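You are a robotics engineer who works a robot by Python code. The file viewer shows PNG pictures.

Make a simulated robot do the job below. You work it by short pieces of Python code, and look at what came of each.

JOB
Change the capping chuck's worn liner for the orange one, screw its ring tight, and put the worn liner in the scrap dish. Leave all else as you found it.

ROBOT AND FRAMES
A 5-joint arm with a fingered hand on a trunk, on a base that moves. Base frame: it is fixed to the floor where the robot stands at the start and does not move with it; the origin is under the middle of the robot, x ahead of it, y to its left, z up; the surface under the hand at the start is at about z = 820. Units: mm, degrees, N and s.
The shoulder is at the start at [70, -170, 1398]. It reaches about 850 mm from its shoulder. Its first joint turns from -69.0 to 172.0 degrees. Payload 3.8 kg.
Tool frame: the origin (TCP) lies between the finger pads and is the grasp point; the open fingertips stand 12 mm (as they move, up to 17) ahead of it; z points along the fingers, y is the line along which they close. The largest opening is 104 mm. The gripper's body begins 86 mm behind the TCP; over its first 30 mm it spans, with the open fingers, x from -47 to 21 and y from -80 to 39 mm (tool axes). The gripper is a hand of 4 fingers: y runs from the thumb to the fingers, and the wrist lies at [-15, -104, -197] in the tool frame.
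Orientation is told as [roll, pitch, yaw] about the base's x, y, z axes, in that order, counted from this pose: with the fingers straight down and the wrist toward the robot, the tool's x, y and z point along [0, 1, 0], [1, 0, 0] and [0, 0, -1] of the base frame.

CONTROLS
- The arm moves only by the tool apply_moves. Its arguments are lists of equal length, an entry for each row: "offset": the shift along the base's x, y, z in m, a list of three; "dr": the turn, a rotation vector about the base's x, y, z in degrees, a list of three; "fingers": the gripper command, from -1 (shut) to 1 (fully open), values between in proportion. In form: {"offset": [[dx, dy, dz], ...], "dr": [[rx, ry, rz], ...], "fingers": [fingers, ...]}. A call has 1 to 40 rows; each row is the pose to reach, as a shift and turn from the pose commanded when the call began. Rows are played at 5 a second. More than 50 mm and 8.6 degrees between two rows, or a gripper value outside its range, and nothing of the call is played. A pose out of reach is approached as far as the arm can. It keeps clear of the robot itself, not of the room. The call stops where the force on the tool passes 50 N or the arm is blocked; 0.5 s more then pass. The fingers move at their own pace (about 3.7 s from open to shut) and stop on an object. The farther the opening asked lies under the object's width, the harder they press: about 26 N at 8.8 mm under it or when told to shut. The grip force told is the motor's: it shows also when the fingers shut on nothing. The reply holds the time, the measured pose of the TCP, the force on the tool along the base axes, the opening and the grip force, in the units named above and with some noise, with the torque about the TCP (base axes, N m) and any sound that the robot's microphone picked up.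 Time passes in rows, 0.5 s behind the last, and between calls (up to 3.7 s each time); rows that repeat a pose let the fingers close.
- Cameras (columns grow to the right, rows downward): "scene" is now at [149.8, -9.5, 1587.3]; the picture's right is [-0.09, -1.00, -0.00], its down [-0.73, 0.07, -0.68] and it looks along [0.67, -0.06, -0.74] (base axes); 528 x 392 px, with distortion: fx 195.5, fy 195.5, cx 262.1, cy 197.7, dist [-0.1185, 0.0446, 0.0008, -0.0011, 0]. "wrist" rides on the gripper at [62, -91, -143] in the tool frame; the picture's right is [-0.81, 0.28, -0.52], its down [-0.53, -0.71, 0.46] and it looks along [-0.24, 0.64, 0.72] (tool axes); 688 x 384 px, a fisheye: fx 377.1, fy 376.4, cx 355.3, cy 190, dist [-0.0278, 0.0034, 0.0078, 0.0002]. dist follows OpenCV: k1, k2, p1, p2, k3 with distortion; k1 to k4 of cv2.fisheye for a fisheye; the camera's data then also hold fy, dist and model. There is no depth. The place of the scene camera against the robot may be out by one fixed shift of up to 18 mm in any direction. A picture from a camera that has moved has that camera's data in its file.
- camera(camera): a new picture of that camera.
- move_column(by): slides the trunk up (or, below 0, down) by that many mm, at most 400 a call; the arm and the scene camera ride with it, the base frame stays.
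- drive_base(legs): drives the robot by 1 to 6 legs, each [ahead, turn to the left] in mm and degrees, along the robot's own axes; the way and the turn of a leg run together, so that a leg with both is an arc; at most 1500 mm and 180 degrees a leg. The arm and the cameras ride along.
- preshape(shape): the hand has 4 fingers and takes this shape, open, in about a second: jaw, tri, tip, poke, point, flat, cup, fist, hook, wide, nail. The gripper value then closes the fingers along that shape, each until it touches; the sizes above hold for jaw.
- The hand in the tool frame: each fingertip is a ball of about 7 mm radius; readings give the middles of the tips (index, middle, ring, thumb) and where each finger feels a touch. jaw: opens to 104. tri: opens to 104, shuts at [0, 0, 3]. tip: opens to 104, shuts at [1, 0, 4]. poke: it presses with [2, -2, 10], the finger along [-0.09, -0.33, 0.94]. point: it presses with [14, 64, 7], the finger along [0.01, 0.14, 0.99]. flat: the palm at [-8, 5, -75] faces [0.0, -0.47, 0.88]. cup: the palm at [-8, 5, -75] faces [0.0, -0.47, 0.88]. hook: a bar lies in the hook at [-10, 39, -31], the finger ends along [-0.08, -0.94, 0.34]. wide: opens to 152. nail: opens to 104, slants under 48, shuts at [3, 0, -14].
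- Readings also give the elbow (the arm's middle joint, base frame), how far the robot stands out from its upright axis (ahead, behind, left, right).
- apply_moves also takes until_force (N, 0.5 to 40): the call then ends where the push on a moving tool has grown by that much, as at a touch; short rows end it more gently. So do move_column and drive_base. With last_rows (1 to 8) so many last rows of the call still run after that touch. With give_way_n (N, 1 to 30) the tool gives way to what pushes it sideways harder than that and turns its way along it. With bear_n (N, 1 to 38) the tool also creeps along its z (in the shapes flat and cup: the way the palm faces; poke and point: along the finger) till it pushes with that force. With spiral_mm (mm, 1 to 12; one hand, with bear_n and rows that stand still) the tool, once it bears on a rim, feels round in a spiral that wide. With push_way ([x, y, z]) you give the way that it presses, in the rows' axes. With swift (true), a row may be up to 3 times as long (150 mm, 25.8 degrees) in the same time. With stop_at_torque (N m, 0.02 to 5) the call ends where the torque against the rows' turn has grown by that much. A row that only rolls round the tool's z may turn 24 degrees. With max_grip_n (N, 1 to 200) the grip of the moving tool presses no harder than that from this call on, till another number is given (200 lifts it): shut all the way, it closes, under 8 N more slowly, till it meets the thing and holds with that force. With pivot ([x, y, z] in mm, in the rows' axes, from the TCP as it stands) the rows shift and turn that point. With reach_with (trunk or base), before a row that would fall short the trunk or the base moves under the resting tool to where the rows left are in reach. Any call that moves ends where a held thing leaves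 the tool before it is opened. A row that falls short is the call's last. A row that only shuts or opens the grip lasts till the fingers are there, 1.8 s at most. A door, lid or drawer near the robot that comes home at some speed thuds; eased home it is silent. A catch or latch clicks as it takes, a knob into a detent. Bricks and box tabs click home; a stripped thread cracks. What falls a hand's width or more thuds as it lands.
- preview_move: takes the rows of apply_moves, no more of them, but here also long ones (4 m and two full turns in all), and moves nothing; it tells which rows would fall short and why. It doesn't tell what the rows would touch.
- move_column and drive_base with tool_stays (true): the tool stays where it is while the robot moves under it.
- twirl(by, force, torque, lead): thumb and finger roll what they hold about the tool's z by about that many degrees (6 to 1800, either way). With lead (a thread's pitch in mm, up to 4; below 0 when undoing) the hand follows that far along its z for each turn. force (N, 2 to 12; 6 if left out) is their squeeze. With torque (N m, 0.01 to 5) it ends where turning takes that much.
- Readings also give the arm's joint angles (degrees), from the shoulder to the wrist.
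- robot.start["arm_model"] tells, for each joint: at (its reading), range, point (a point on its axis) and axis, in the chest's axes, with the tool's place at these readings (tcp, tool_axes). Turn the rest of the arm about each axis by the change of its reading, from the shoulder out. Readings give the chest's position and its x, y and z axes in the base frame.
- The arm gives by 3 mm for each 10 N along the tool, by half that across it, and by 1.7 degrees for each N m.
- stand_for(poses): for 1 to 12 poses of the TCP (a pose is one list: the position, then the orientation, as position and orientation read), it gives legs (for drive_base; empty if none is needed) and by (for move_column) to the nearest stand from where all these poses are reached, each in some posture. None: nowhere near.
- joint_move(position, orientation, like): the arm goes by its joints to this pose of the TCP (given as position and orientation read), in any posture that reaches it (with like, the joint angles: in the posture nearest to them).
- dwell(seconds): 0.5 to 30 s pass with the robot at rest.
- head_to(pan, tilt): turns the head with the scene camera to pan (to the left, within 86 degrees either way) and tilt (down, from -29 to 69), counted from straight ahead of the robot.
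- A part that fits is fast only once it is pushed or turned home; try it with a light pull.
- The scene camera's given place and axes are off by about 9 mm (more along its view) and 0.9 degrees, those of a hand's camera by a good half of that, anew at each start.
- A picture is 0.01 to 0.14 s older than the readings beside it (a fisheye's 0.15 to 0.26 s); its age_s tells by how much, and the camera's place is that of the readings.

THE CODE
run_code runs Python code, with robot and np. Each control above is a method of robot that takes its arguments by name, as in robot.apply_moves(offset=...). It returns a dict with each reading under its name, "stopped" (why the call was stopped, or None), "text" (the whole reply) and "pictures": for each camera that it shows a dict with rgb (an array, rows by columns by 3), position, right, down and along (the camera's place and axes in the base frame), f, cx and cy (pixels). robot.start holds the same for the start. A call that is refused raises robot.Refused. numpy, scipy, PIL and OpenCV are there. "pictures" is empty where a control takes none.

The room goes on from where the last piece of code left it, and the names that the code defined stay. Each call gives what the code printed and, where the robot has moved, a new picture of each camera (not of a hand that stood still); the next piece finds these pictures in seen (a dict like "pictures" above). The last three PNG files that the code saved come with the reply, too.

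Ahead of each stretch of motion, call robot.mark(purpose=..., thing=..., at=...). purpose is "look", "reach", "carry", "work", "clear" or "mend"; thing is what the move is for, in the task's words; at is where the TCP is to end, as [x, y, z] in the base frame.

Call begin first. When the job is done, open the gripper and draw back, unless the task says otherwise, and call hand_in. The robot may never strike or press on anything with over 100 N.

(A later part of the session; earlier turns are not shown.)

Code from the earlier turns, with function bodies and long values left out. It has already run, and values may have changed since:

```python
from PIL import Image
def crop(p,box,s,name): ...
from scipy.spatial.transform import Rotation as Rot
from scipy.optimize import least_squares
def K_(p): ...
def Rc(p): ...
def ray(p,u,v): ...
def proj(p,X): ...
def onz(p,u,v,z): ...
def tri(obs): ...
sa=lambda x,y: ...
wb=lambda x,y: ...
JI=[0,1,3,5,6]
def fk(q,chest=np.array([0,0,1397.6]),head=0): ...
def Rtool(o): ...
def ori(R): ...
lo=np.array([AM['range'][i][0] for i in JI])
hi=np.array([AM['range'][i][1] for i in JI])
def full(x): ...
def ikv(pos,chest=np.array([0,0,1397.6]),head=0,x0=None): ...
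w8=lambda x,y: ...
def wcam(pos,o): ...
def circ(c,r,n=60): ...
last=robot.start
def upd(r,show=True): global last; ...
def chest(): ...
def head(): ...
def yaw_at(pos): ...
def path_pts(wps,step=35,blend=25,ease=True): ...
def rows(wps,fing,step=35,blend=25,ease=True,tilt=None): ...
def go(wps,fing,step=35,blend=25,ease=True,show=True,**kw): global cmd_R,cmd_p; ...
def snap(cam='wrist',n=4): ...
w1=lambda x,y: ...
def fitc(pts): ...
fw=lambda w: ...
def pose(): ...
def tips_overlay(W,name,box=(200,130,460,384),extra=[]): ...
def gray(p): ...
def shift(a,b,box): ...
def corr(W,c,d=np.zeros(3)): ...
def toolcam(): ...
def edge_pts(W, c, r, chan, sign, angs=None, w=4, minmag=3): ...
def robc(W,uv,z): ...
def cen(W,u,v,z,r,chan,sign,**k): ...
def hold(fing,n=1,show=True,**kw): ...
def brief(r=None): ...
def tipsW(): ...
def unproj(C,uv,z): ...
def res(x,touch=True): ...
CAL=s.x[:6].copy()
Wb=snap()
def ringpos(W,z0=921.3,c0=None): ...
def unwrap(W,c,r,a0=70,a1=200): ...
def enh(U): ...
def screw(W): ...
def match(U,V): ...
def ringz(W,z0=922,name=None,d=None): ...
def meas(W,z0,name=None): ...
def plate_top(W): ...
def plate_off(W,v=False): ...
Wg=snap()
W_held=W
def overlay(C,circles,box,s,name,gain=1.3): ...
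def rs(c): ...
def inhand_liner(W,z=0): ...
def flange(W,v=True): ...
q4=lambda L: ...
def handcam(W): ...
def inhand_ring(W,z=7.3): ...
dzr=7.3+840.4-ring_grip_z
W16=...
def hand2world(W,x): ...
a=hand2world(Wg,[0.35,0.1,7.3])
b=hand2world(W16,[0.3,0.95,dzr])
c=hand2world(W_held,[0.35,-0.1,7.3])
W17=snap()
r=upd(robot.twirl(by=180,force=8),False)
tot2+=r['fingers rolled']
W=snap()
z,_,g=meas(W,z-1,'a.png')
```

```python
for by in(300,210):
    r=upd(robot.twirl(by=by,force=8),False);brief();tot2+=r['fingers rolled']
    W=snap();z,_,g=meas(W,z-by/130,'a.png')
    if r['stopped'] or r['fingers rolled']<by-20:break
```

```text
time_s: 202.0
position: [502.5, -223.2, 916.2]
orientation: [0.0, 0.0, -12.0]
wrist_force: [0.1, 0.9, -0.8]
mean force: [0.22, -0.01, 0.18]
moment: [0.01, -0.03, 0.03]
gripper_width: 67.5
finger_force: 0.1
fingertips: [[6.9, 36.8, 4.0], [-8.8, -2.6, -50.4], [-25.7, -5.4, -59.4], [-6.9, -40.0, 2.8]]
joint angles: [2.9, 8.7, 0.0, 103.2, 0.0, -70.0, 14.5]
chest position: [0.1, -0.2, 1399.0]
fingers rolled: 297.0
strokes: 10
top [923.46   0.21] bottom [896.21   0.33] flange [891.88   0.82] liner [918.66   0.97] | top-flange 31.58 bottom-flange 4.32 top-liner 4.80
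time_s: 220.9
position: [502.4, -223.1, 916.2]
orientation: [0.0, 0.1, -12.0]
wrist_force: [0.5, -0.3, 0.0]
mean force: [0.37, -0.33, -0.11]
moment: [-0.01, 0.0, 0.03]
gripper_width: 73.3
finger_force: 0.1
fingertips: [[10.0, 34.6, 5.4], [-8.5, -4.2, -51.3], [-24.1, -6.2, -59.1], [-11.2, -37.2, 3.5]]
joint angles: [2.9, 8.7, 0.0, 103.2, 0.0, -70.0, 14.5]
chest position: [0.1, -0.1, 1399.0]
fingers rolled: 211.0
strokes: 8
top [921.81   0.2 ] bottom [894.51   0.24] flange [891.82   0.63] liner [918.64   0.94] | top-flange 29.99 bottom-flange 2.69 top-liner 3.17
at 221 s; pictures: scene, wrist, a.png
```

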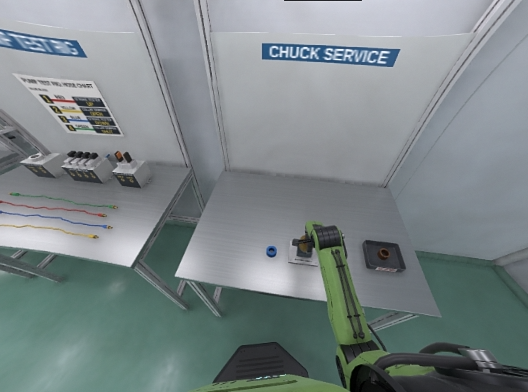

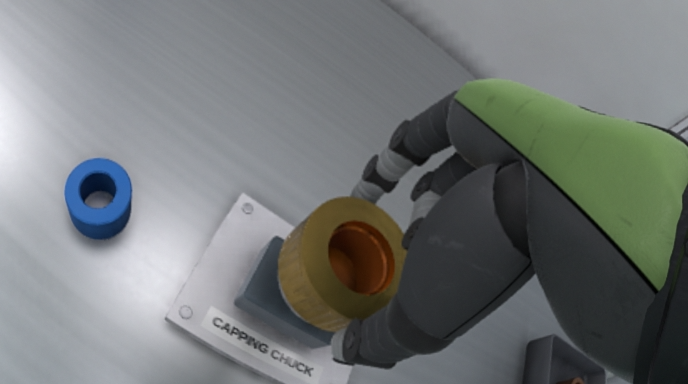

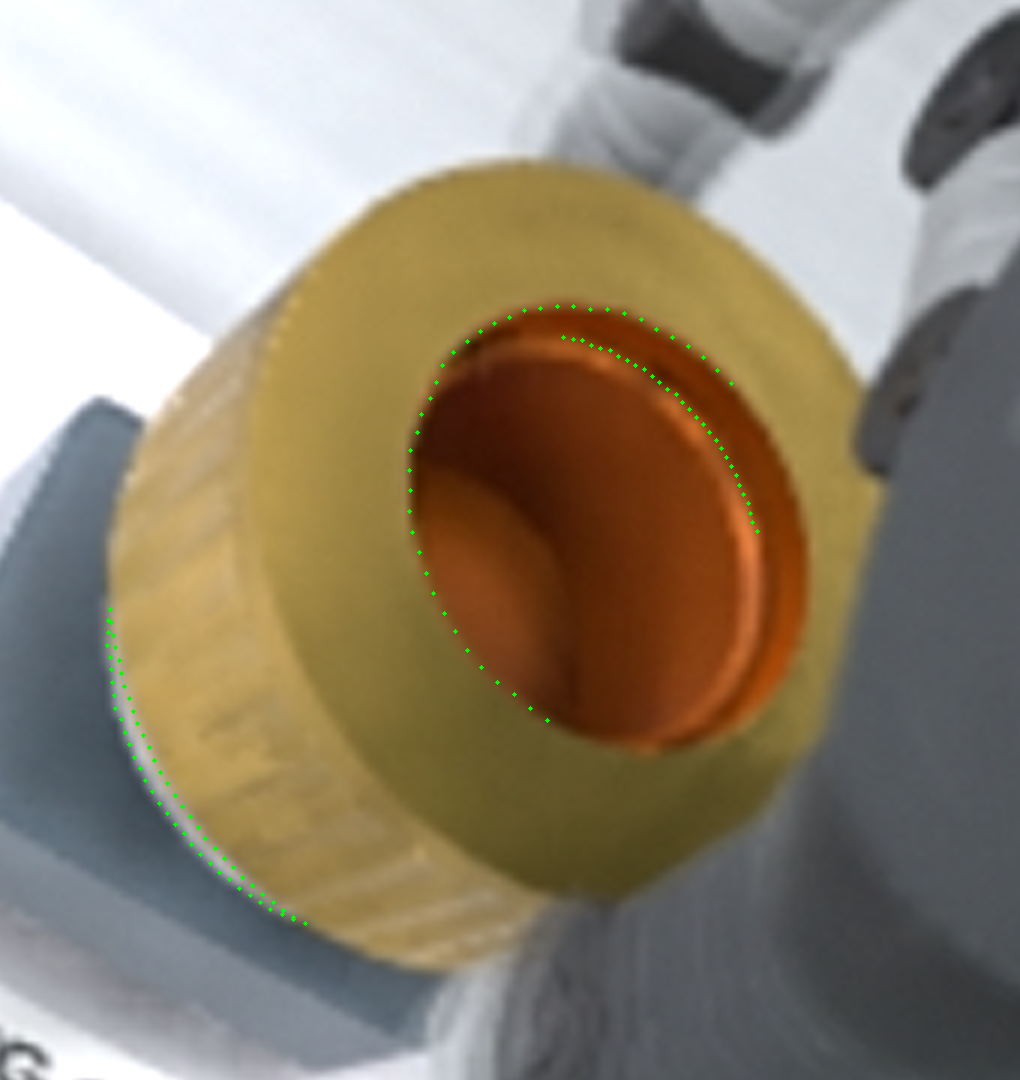

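```python
Wt0=W
r=upd(robot.twirl(by=150,force=12),False);brief();tot2+=r['fingers rolled']
Wt1=snap();z,_,g=meas(Wt1,921.2,'a.png')
```

```text
time_s: 236.2
position: [502.5, -223.0, 916.2]
orientation: [0.0, 0.1, -12.0]
wrist_force: [0.0, 0.3, -0.4]
mean force: [-0.13, -0.06, 0.1]
moment: [0.0, 0.0, -0.02]
gripper_width: 69.5
finger_force: 0.1
fingertips: [[8.4, 35.4, 4.4], [-9.3, -2.9, -51.3], [-24.7, -6.3, -59.0], [-8.6, -37.8, 3.1]]
joint angles: [2.9, 8.7, 0.0, 103.1, 0.0, -70.0, 14.5]
chest position: [0.1, -0.1, 1399.0]
fingers rolled: 146.0
strokes: 6
stopped: it turns too hard, or the strokes slip, at about 0.26 N m
top [920.9    0.28] bottom [893.49   0.23] flange [891.69   0.44] liner [918.95   0.89] | top-flange 29.21 bottom-flange 1.80 top-liner 1.95
at 236 s; pictures: scene, wrist, a.png
```

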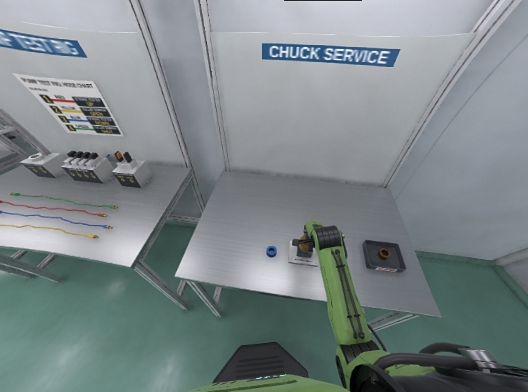

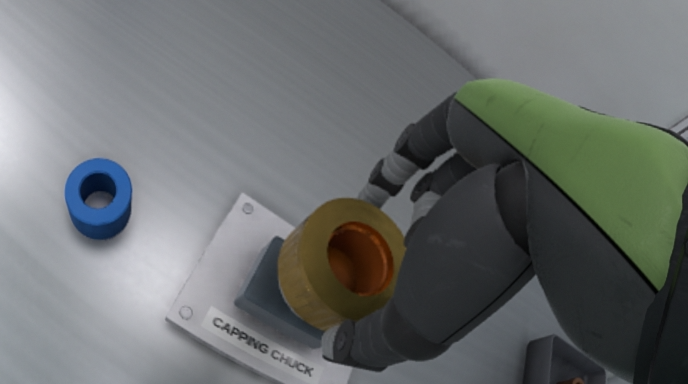

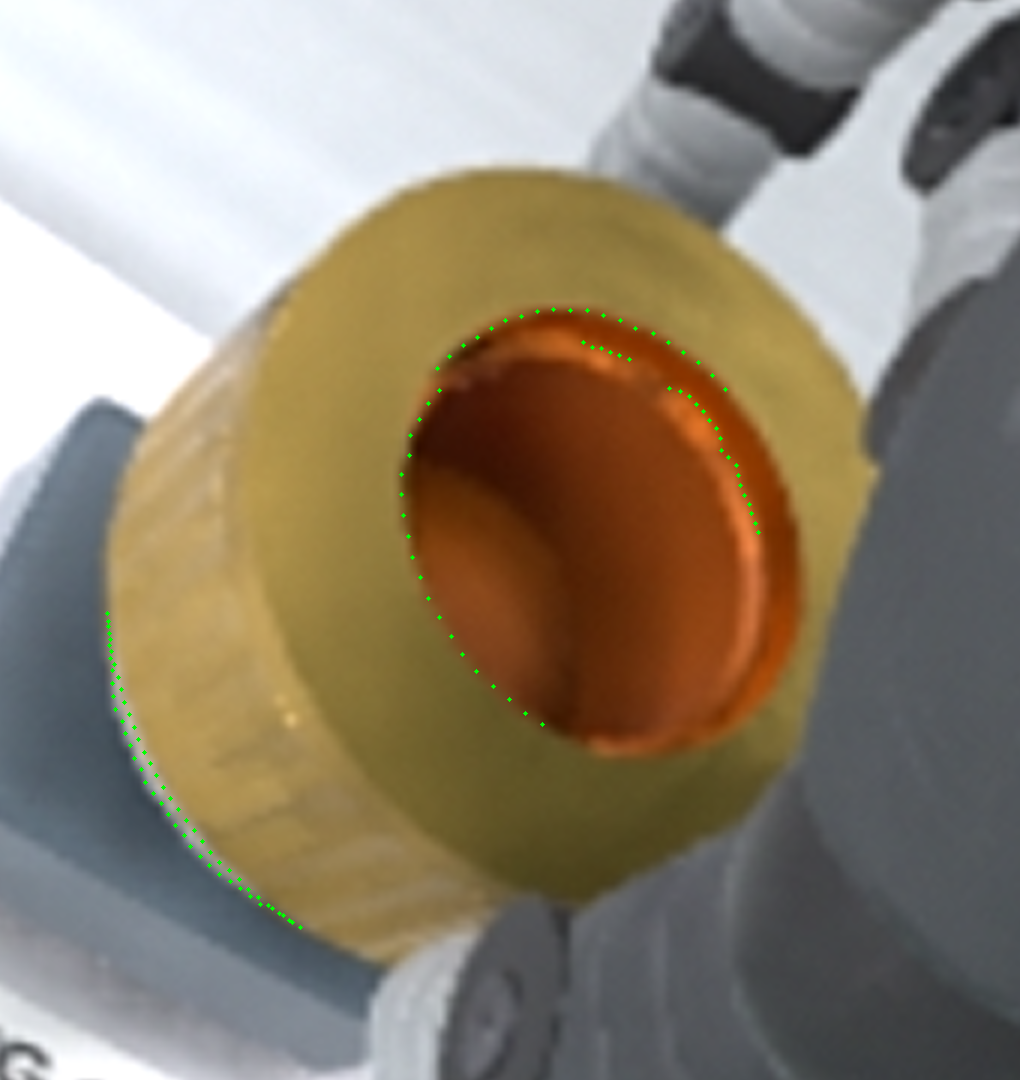

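```python
r=upd(robot.twirl(by=25,force=12,torque=0.4),False);brief()
Wt2=snap(n=6);meas(Wt2,921,'a.png')
Us=[]
for W_ in(Wt1,Wt2):
    Us.append(enh(unwrap(W_,np.r_[flange(Wt1)+[.46,.58],921],29.75)))
print(match(*Us));Image.fromarray(np.vstack(Us).astype(np.uint8)).resize((1300,640)).save('b.png')
```

```text
time_s: 247.4
position: [502.4, -223.1, 916.1]
orientation: [0.0, 0.1, -12.0]
wrist_force: [-0.6, 0.1, -0.2]
mean force: [0.05, 0.19, 0.06]
moment: [0.02, 0.04, 0.01]
gripper_width: 74.7
finger_force: 0.0
fingertips: [[10.3, 34.5, 5.2], [-9.3, -2.9, -50.1], [-24.7, -6.3, -59.0], [-11.9, -38.0, 3.8]]
joint angles: [2.9, 8.7, 0.0, 103.1, 0.0, -70.0, 14.5]
chest position: [0.1, -0.1, 1399.0]
fingers rolled: 25.0
strokes: 4
top [920.89   0.26] bottom [893.46   0.24] flange [891.69   0.53] liner [919.02   0.95] | top-flange 29.20 bottom-flange 1.77 top-liner 1.87
[(2.6, 0.55), (-7.0, 0.33), (41.6, 0.24), (-47.2, 0.2)]
at 248 s; pictures: scene, wrist, a.png, b.png
```

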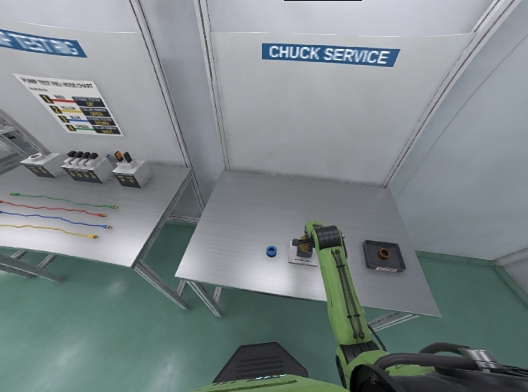

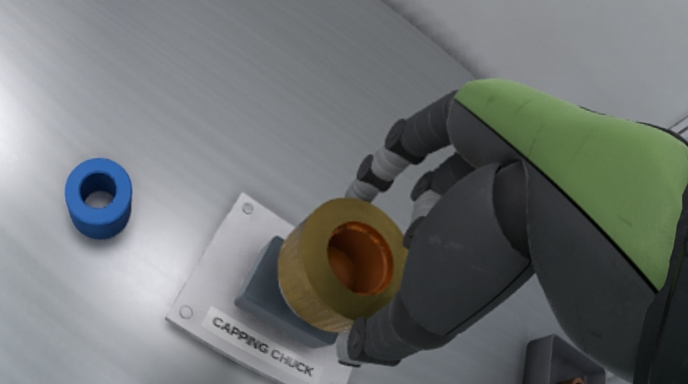

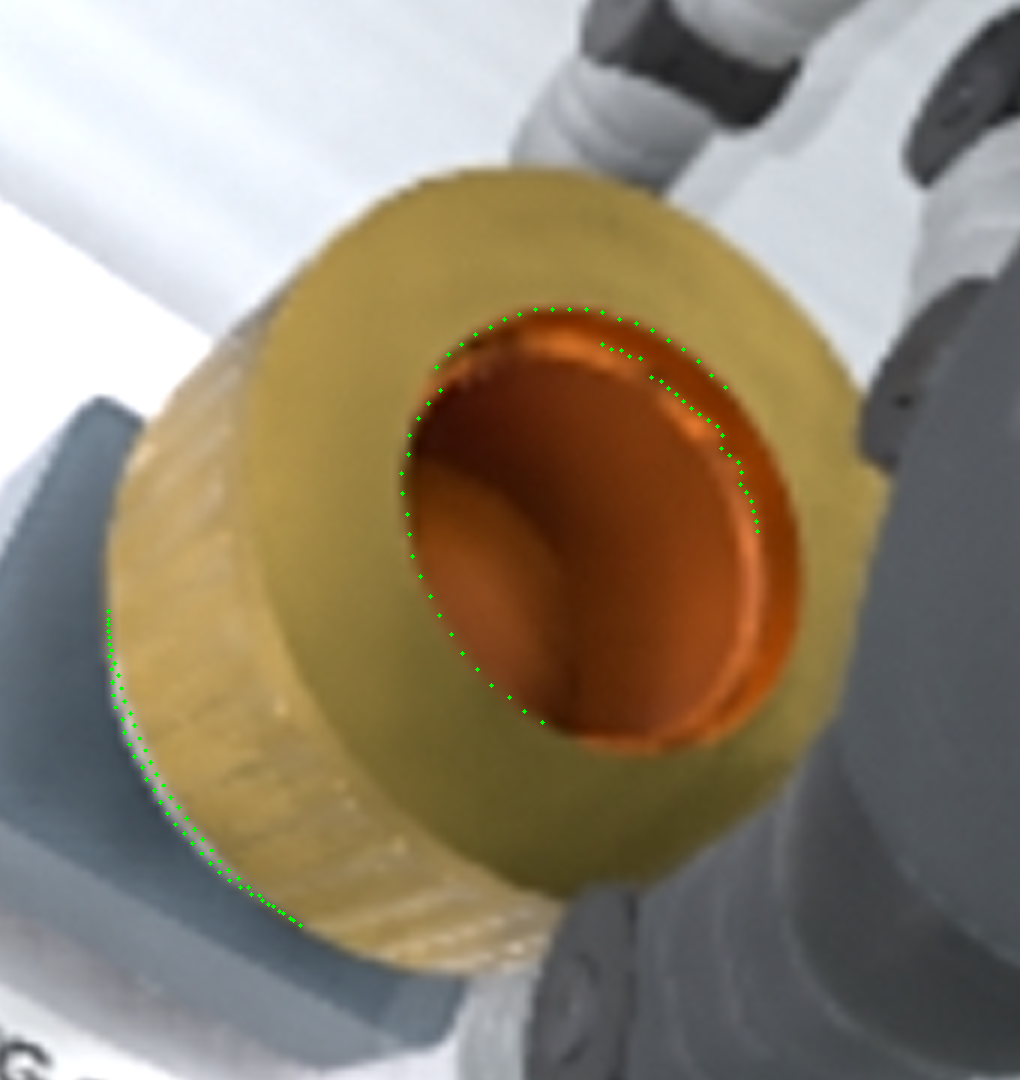

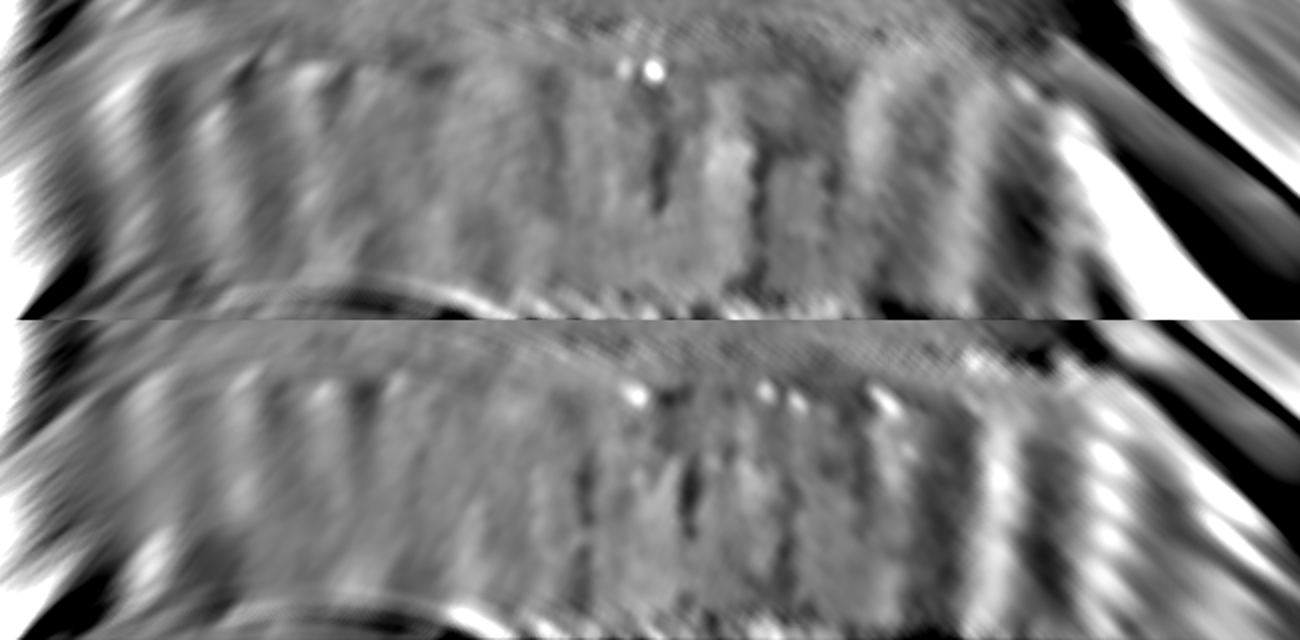

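```python
upd(robot.dwell(seconds=1),False);brief()
Wt3=snap(n=8);meas(Wt3,921)
Us=[enh(unwrap(W_,np.r_[flange(W_)+[.46,.58],921],29.75)) for W_ in(Wb,Wt1,Wt2,Wt3)]
print(match(Us[1],Us[3]),match(Us[2],Us[3]),match(Us[0],Us[3]));Image.fromarray(np.vstack(Us).astype(np.uint8)).resize((1300,1280)).save('b.png')
for A,B in((Wt1,Wt2),(Wt1,Wt3)):
    print([ (shift(A,B,b)[0]*100).round(0) for b in[(160,185,275,335),(55,150,140,250),(295,192,345,230),(320,235,345,285)]])
```

```text
time_s: 248.6
position: [502.5, -223.2, 916.2]
orientation: [0.0, 0.0, -12.0]
wrist_force: [-0.3, -0.1, -0.8]
mean force: [-0.01, -0.19, 0.3]
moment: [-0.01, 0.0, 0.0]
gripper_width: 61.4
finger_force: 0.1
fingertips: [[-0.2, 37.9, 4.1], [-8.8, -3.9, -47.2], [-24.7, -6.9, -56.3], [0.1, -39.5, 2.7]]
joint angles: [2.9, 8.7, 0.0, 103.1, 0.0, -70.0, 14.4]
chest position: [0.1, -0.2, 1399.0]
top [920.87   0.25] bottom [893.59   0.36] flange [891.81   0.11] liner [919.41   0.63] | top-flange 29.06 bottom-flange 1.78 top-liner 1.46
[(-8.6, 0.38), (1.2000000000000002, 0.36), (11.200000000000001, 0.26), (-49.2, 0.2)] [(-1.4000000000000001, 0.65), (8.4, 0.33), (-10.8, 0.24), (36.800000000000004, 0.15)] [(5.2, 0.63), (12.4, 0.21), (-30.8, 0.18), (29.400000000000002, 0.15)]
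[array([ -0., -27.], dtype=float32), array([  5., -26.], dtype=float32), array([-26., -10.], dtype=float32), array([  3., -64.], dtype=float32)]
[array([-30.,  -6.], dtype=float32), array([-30.,  -2.], dtype=float32), array([-91.,  37.], dtype=float32), array([-64., -18.], dtype=float32)]
at 249 s; pictures: scene, wrist, b.png
```

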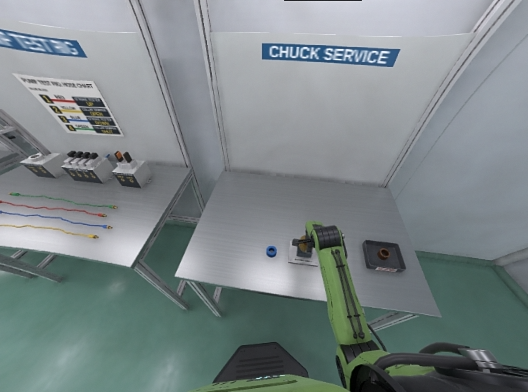

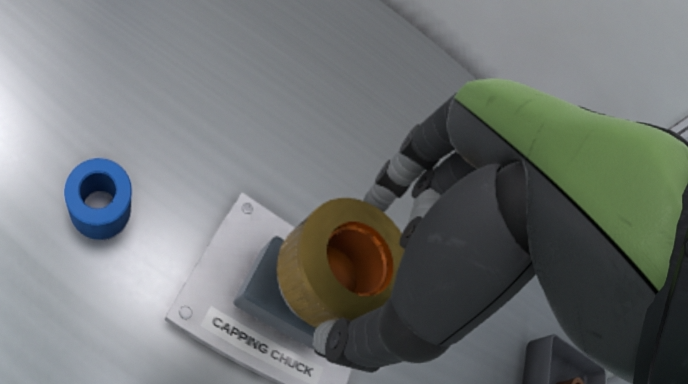

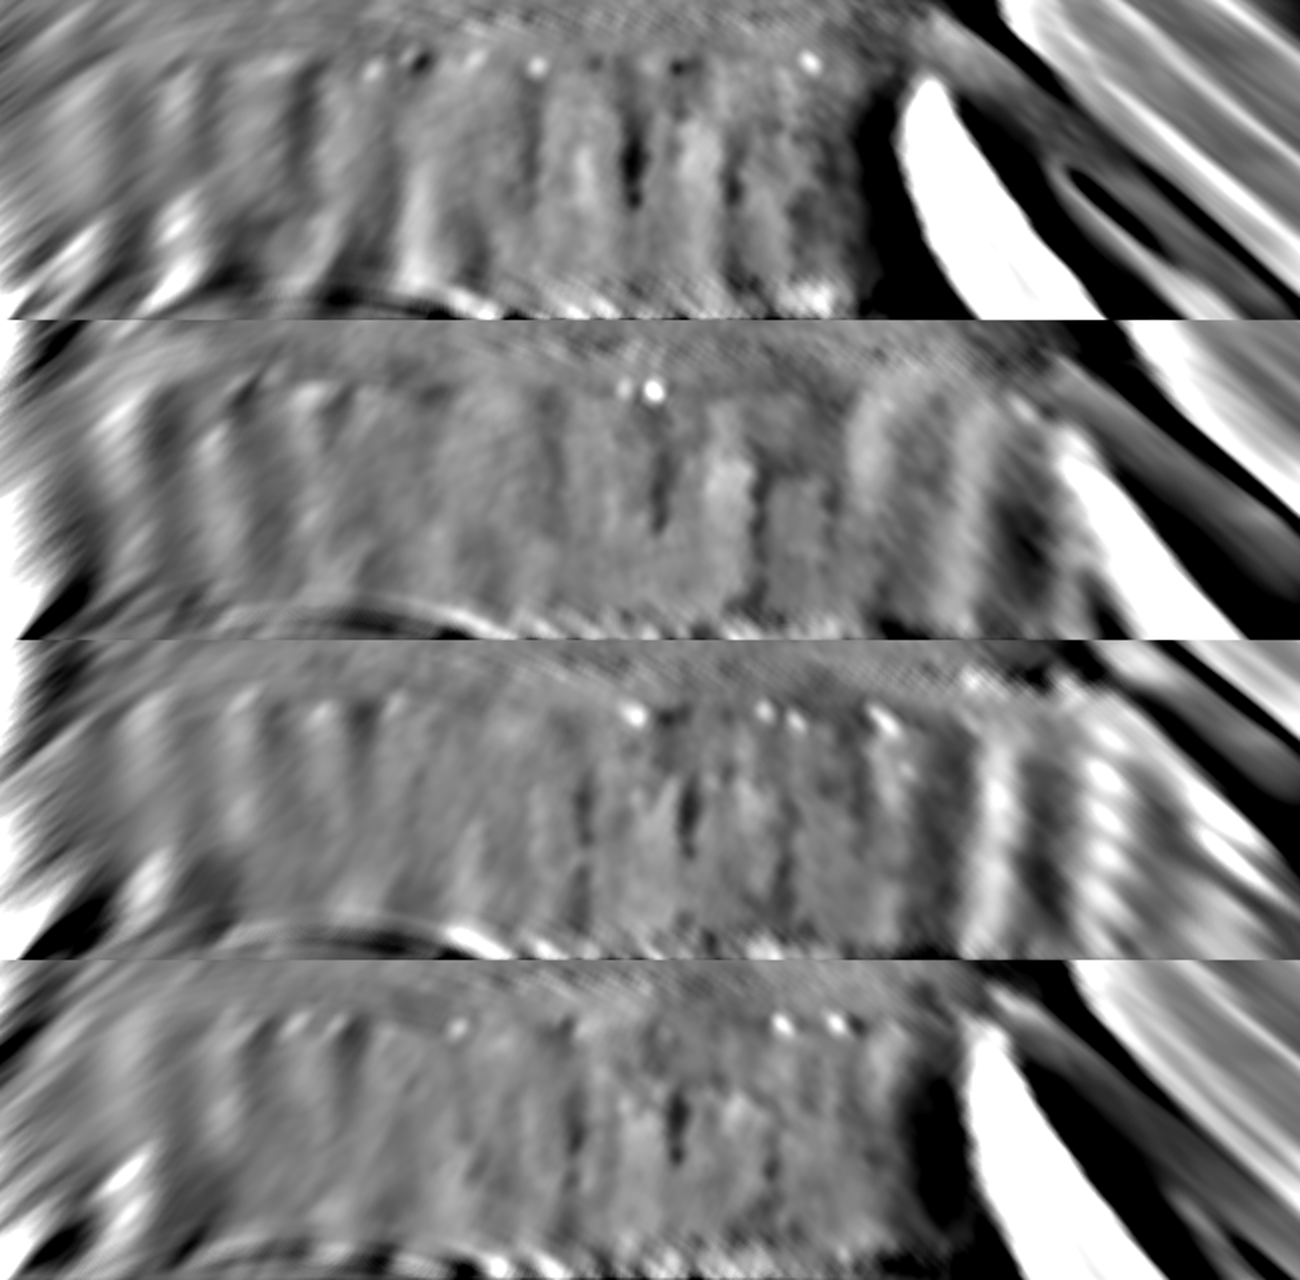

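```python
cmd_p=np.array([502.1,-222.4,916.4]);cmd_R=Rtool([0,0,yaw_at(cmd_p)]);print(ori(cmd_R))
def ik_pinch(pos,yaw,x0):
    y=np.array([np.cos(np.radians(yaw)),np.sin(np.radians(yaw)),0])
    def f(x):
        p,R=fk(full(x),chest(),head());return np.r_[p+R@[0,0,3.5]-pos,300*(R[:,1]-y)]
    r=least_squares(f,x0,bounds=(lo,hi));return (r.x,*fk(full(r.x),chest(),head()),np.linalg.norm(r.fun))
x=np.array(last['joint angles'])[JI];y0=ori(cmd_R)[2];off=[];dr=[];PS=[]
for k in np.arange(1.5,21.1,1.5):
    x,p,R,e=ik_pinch(cmd_p-[0,0,3.5],y0-k,x);PS.append((p,R))
    off.append([float(v) for v in (p-cmd_p)/1000]);dr.append([float(v) for v in Rot.from_matrix(R@cmd_R.T).as_rotvec(degrees=True)]);print(k,x,ori(R),round(e,2))
turn=dict(offset=off,dr=dr,fingers=[-1.]*len(off));print(robot.preview_move(**turn)['text'])
```

```text
[  0.     0.   -12.15]
1.5 [  2.56   8.99 103.2  -69.74  16.7 ] [  1.     0.   -13.65] 0.0
3.0 [  2.42   9.12 103.26 -69.66  18.6 ] [  2.02   0.   -15.15] 0.0
4.5 [  2.27   9.26 103.33 -69.54  20.51] [  3.04   0.   -16.65] 0.0
6.0 [  2.09   9.39 103.41 -69.38  22.44] [  4.09   0.   -18.15] 0.0
7.5 [  1.89   9.53 103.5  -69.18  24.37] [  5.15   0.   -19.65] 0.0
9.0 [  1.67   9.67 103.6  -68.94  26.33] [  6.24   0.   -21.15] 0.0
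10.5 [  1.42   9.81 103.7  -68.65  28.3 ] [  7.35   0.   -22.65] 0.0
12.0 [  1.14   9.95 103.82 -68.31  30.29] [  8.49   0.   -24.15] 0.0
13.5 [  0.84  10.09 103.95 -67.91  32.31] [  9.66   0.   -25.65] 0.0
15.0 [  0.5   10.24 104.08 -67.45  34.35] [ 10.86   0.   -27.15] 0.0
16.5 [  0.14  10.39 104.22 -66.91  36.41] [ 12.11   0.   -28.65] 0.0
18.0 [ -0.26  10.54 104.36 -66.31  38.52] [ 13.41   0.   -30.15] 0.0
19.5 [ -0.7   10.7  104.5  -65.61  40.65] [ 14.77   0.   -31.65] 0.0
21.0 [ -1.17  10.86 104.65 -64.81  42.84] [ 16.19   0.   -33.15] 0.0
every row is in reach
fingertips at the last pose, as now bent (base frame): [[534.0, -243.0, 912.0], [486.0, -239.0, 959.0], [474.0, -253.0, 963.0], [469.0, -201.0, 913.0]]
at 249 s; pictures: scene, wrist
```

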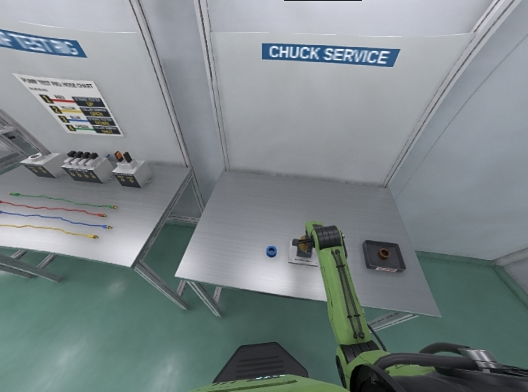

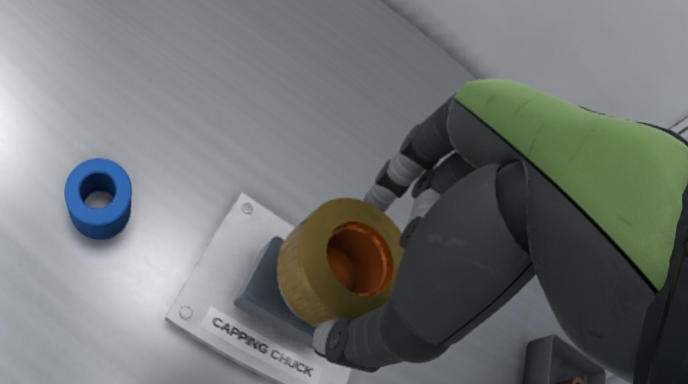

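```python
robot.mark(purpose='work',thing="chuck's ring",at=[502,-222.5,916.4])
hold(-1,1,show=False,max_grip_n=200);brief()
r=upd(robot.apply_moves(**turn,stop_at_torque=0.5),False);brief()
Wt4=snap();crop(Wt4,(230,150,450,384),4,'a.png')
```

```text
time_s: 250.3
position: [502.4, -222.6, 916.1]
orientation: [-0.1, 0.2, -11.9]
wrist_force: [-0.2, -1.2, 0.0]
mean force: [-0.27, -0.34, 0.07]
moment: [-0.01, 0.02, 0.13]
gripper_width: 46.0
finger_force: 26.1
fingertips: [[-1.9, 31.3, 4.3], [-9.4, -4.2, -57.3], [-25.4, -5.2, -65.2], [-0.9, -34.8, 2.3]]
touch: [[-1.0, 28.2, 3.9], -, -, [-0.2, -30.2, 3.1]]
joint angles: [2.9, 8.6, 0.0, 103.1, 0.0, -70.0, 14.2]
chest position: [0.0, -0.5, 1399.0]
time_s: 254.6
position: [502.6, -219.2, 915.2]
orientation: [11.1, -0.6, -25.8]
wrist_force: [-0.9, -9.0, 1.5]
moment: [-0.08, -0.04, 0.47]
gripper_width: 44.5
finger_force: 25.9
fingertips: [[-2.2, 31.6, 4.3], [-9.0, -3.4, -57.7], [-24.5, -3.7, -66.5], [-0.1, -33.4, 3.4]]
touch: [[-2.0, 29.0, 4.2], -, -, [-0.5, -28.7, 2.5]]
joint angles: [0.5, 9.3, 0.0, 104.2, 0.0, -66.6, 32.5]
chest position: [0.8, -1.6, 1398.3]
stopped in row 12: the torque grew by the amount asked; the commanded pose is now the measured one
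at 255 s; pictures: scene, wrist, a.png
```

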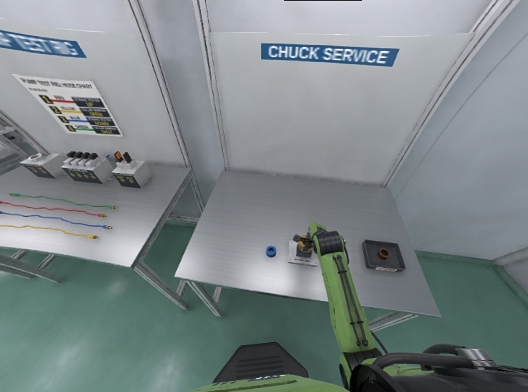

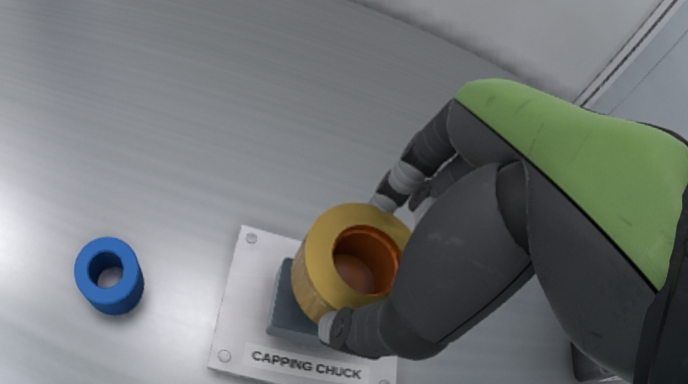

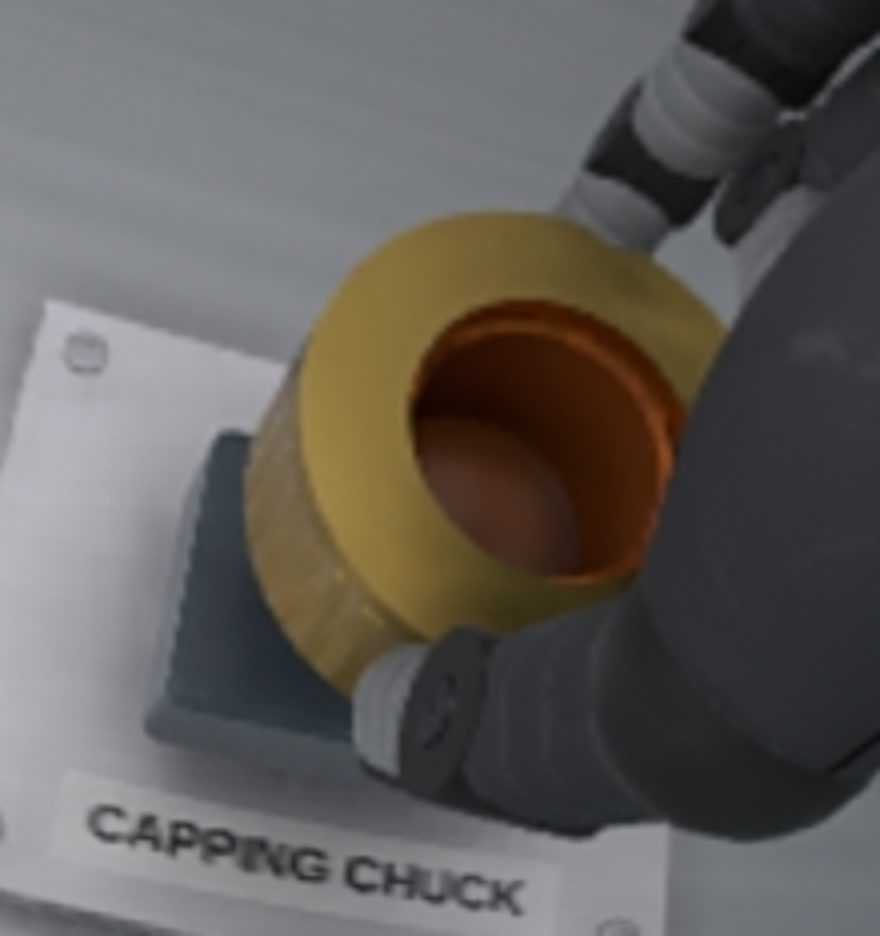

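```python
cmd_p,cmd_R=pose()
robot.mark(purpose='clear',thing="chuck's ring",at=[440,-200,1005])
hold(fw(80),1,show=False);brief()
wp=[(502.4,-220,975),(440,-200,1005)]
pv=robot.preview_move(**rows(wp,1,step=25,blend=25)[0])['text'];print(pv)
if pv.startswith('every'):
    go(wp,1,step=25,blend=25,show=False);brief()
    Wf=snap();crop(Wf,(100,100,620,384),2.5,'a.png');Sf=snap('scene',8);crop(Sf,(230,200,420,310),6,'b.png')
```

```text
time_s: 256.6
position: [503.0, -216.7, 916.1]
orientation: [11.0, -0.6, -25.8]
wrist_force: [0.3, -0.5, 0.4]
mean force: [-0.33, -2.79, 0.65]
moment: [-0.02, 0.02, 0.0]
gripper_width: 80.2
finger_force: 0.1
fingertips: [[0.3, 47.4, 5.0], [-8.7, -4.0, -47.1], [-25.0, -6.3, -56.3], [0.1, -47.9, 3.3]]
joint angles: [0.5, 9.3, 0.0, 104.1, 0.0, -66.5, 32.6]
chest position: [-0.5, 0.1, 1398.1]
every row is in reach
fingertips at the last pose, as now bent (base frame): [[486.0, -208.0, 1002.0], [434.0, -207.0, 1053.0], [428.0, -222.0, 1062.0], [393.0, -189.0, 1003.0]]
aim [ 440. -200. 1005.] [  0.     0.   -10.67] stopped None
time_s: 259.2
position: [438.8, -200.4, 1006.4]
orientation: [0.5, 0.1, -11.3]
wrist_force: [0.7, -0.2, 0.3]
moment: [0.03, 0.01, -0.02]
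gripper_width: 102.2
finger_force: 0.0
fingertips: [[0.0, 58.6, 1.8], [-8.7, -4.0, -47.1], [-25.0, -6.3, -56.3], [0.0, -60.1, 1.6]]
joint angles: [-2.0, 8.1, 0.0, 128.3, 0.0, -90.1, 14.3]
chest position: [-0.5, 0.2, 1398.1]
at 259 s; pictures: scene, wrist, a.png, b.png
```

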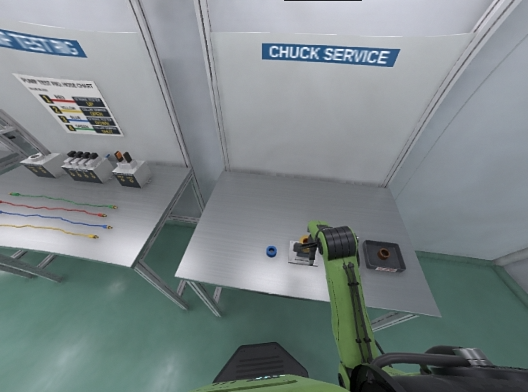

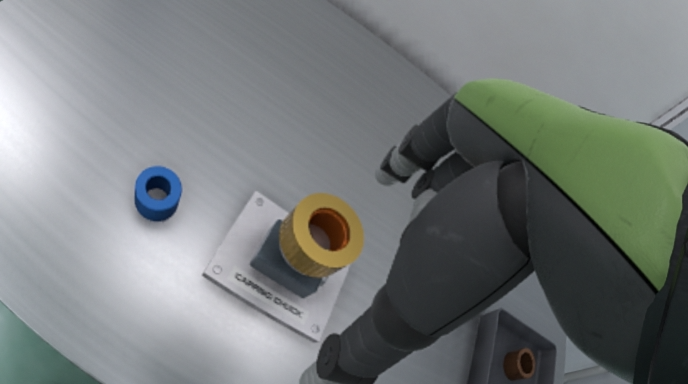

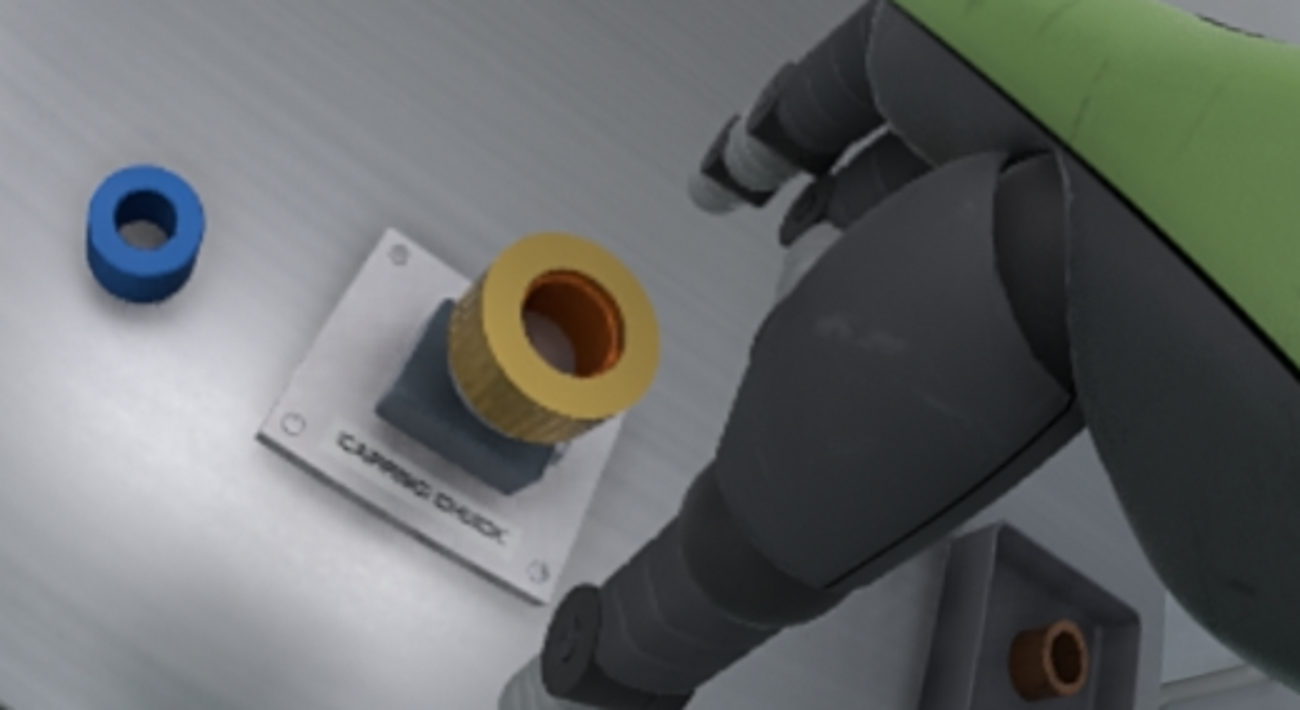

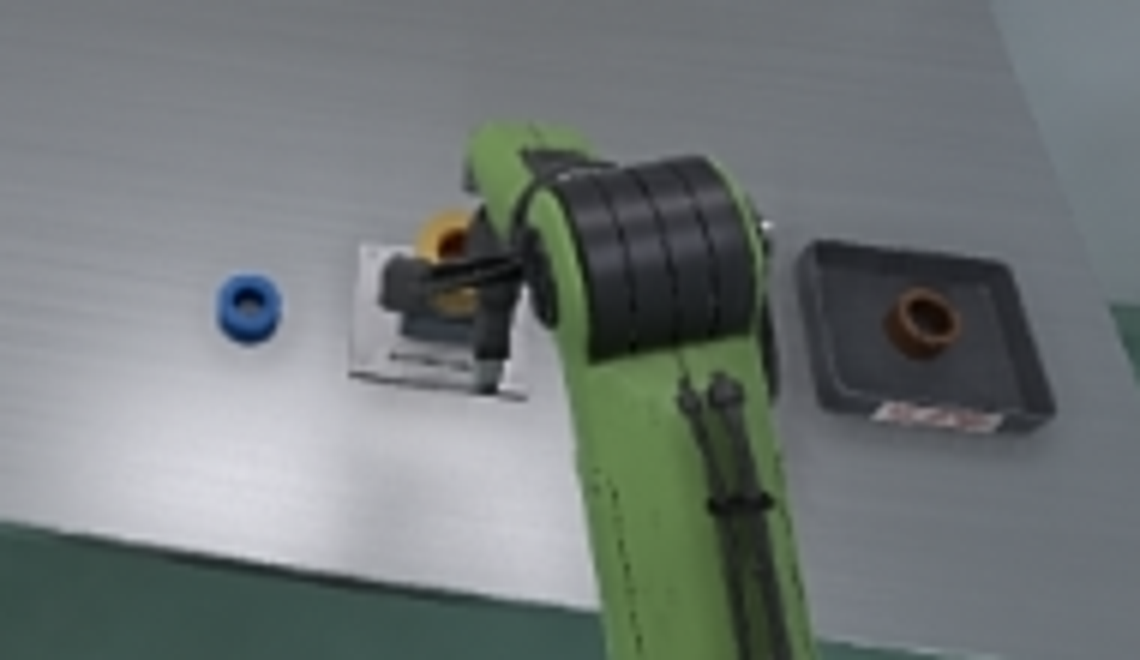

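Request:
hand_in()

```text
Handed in.
```

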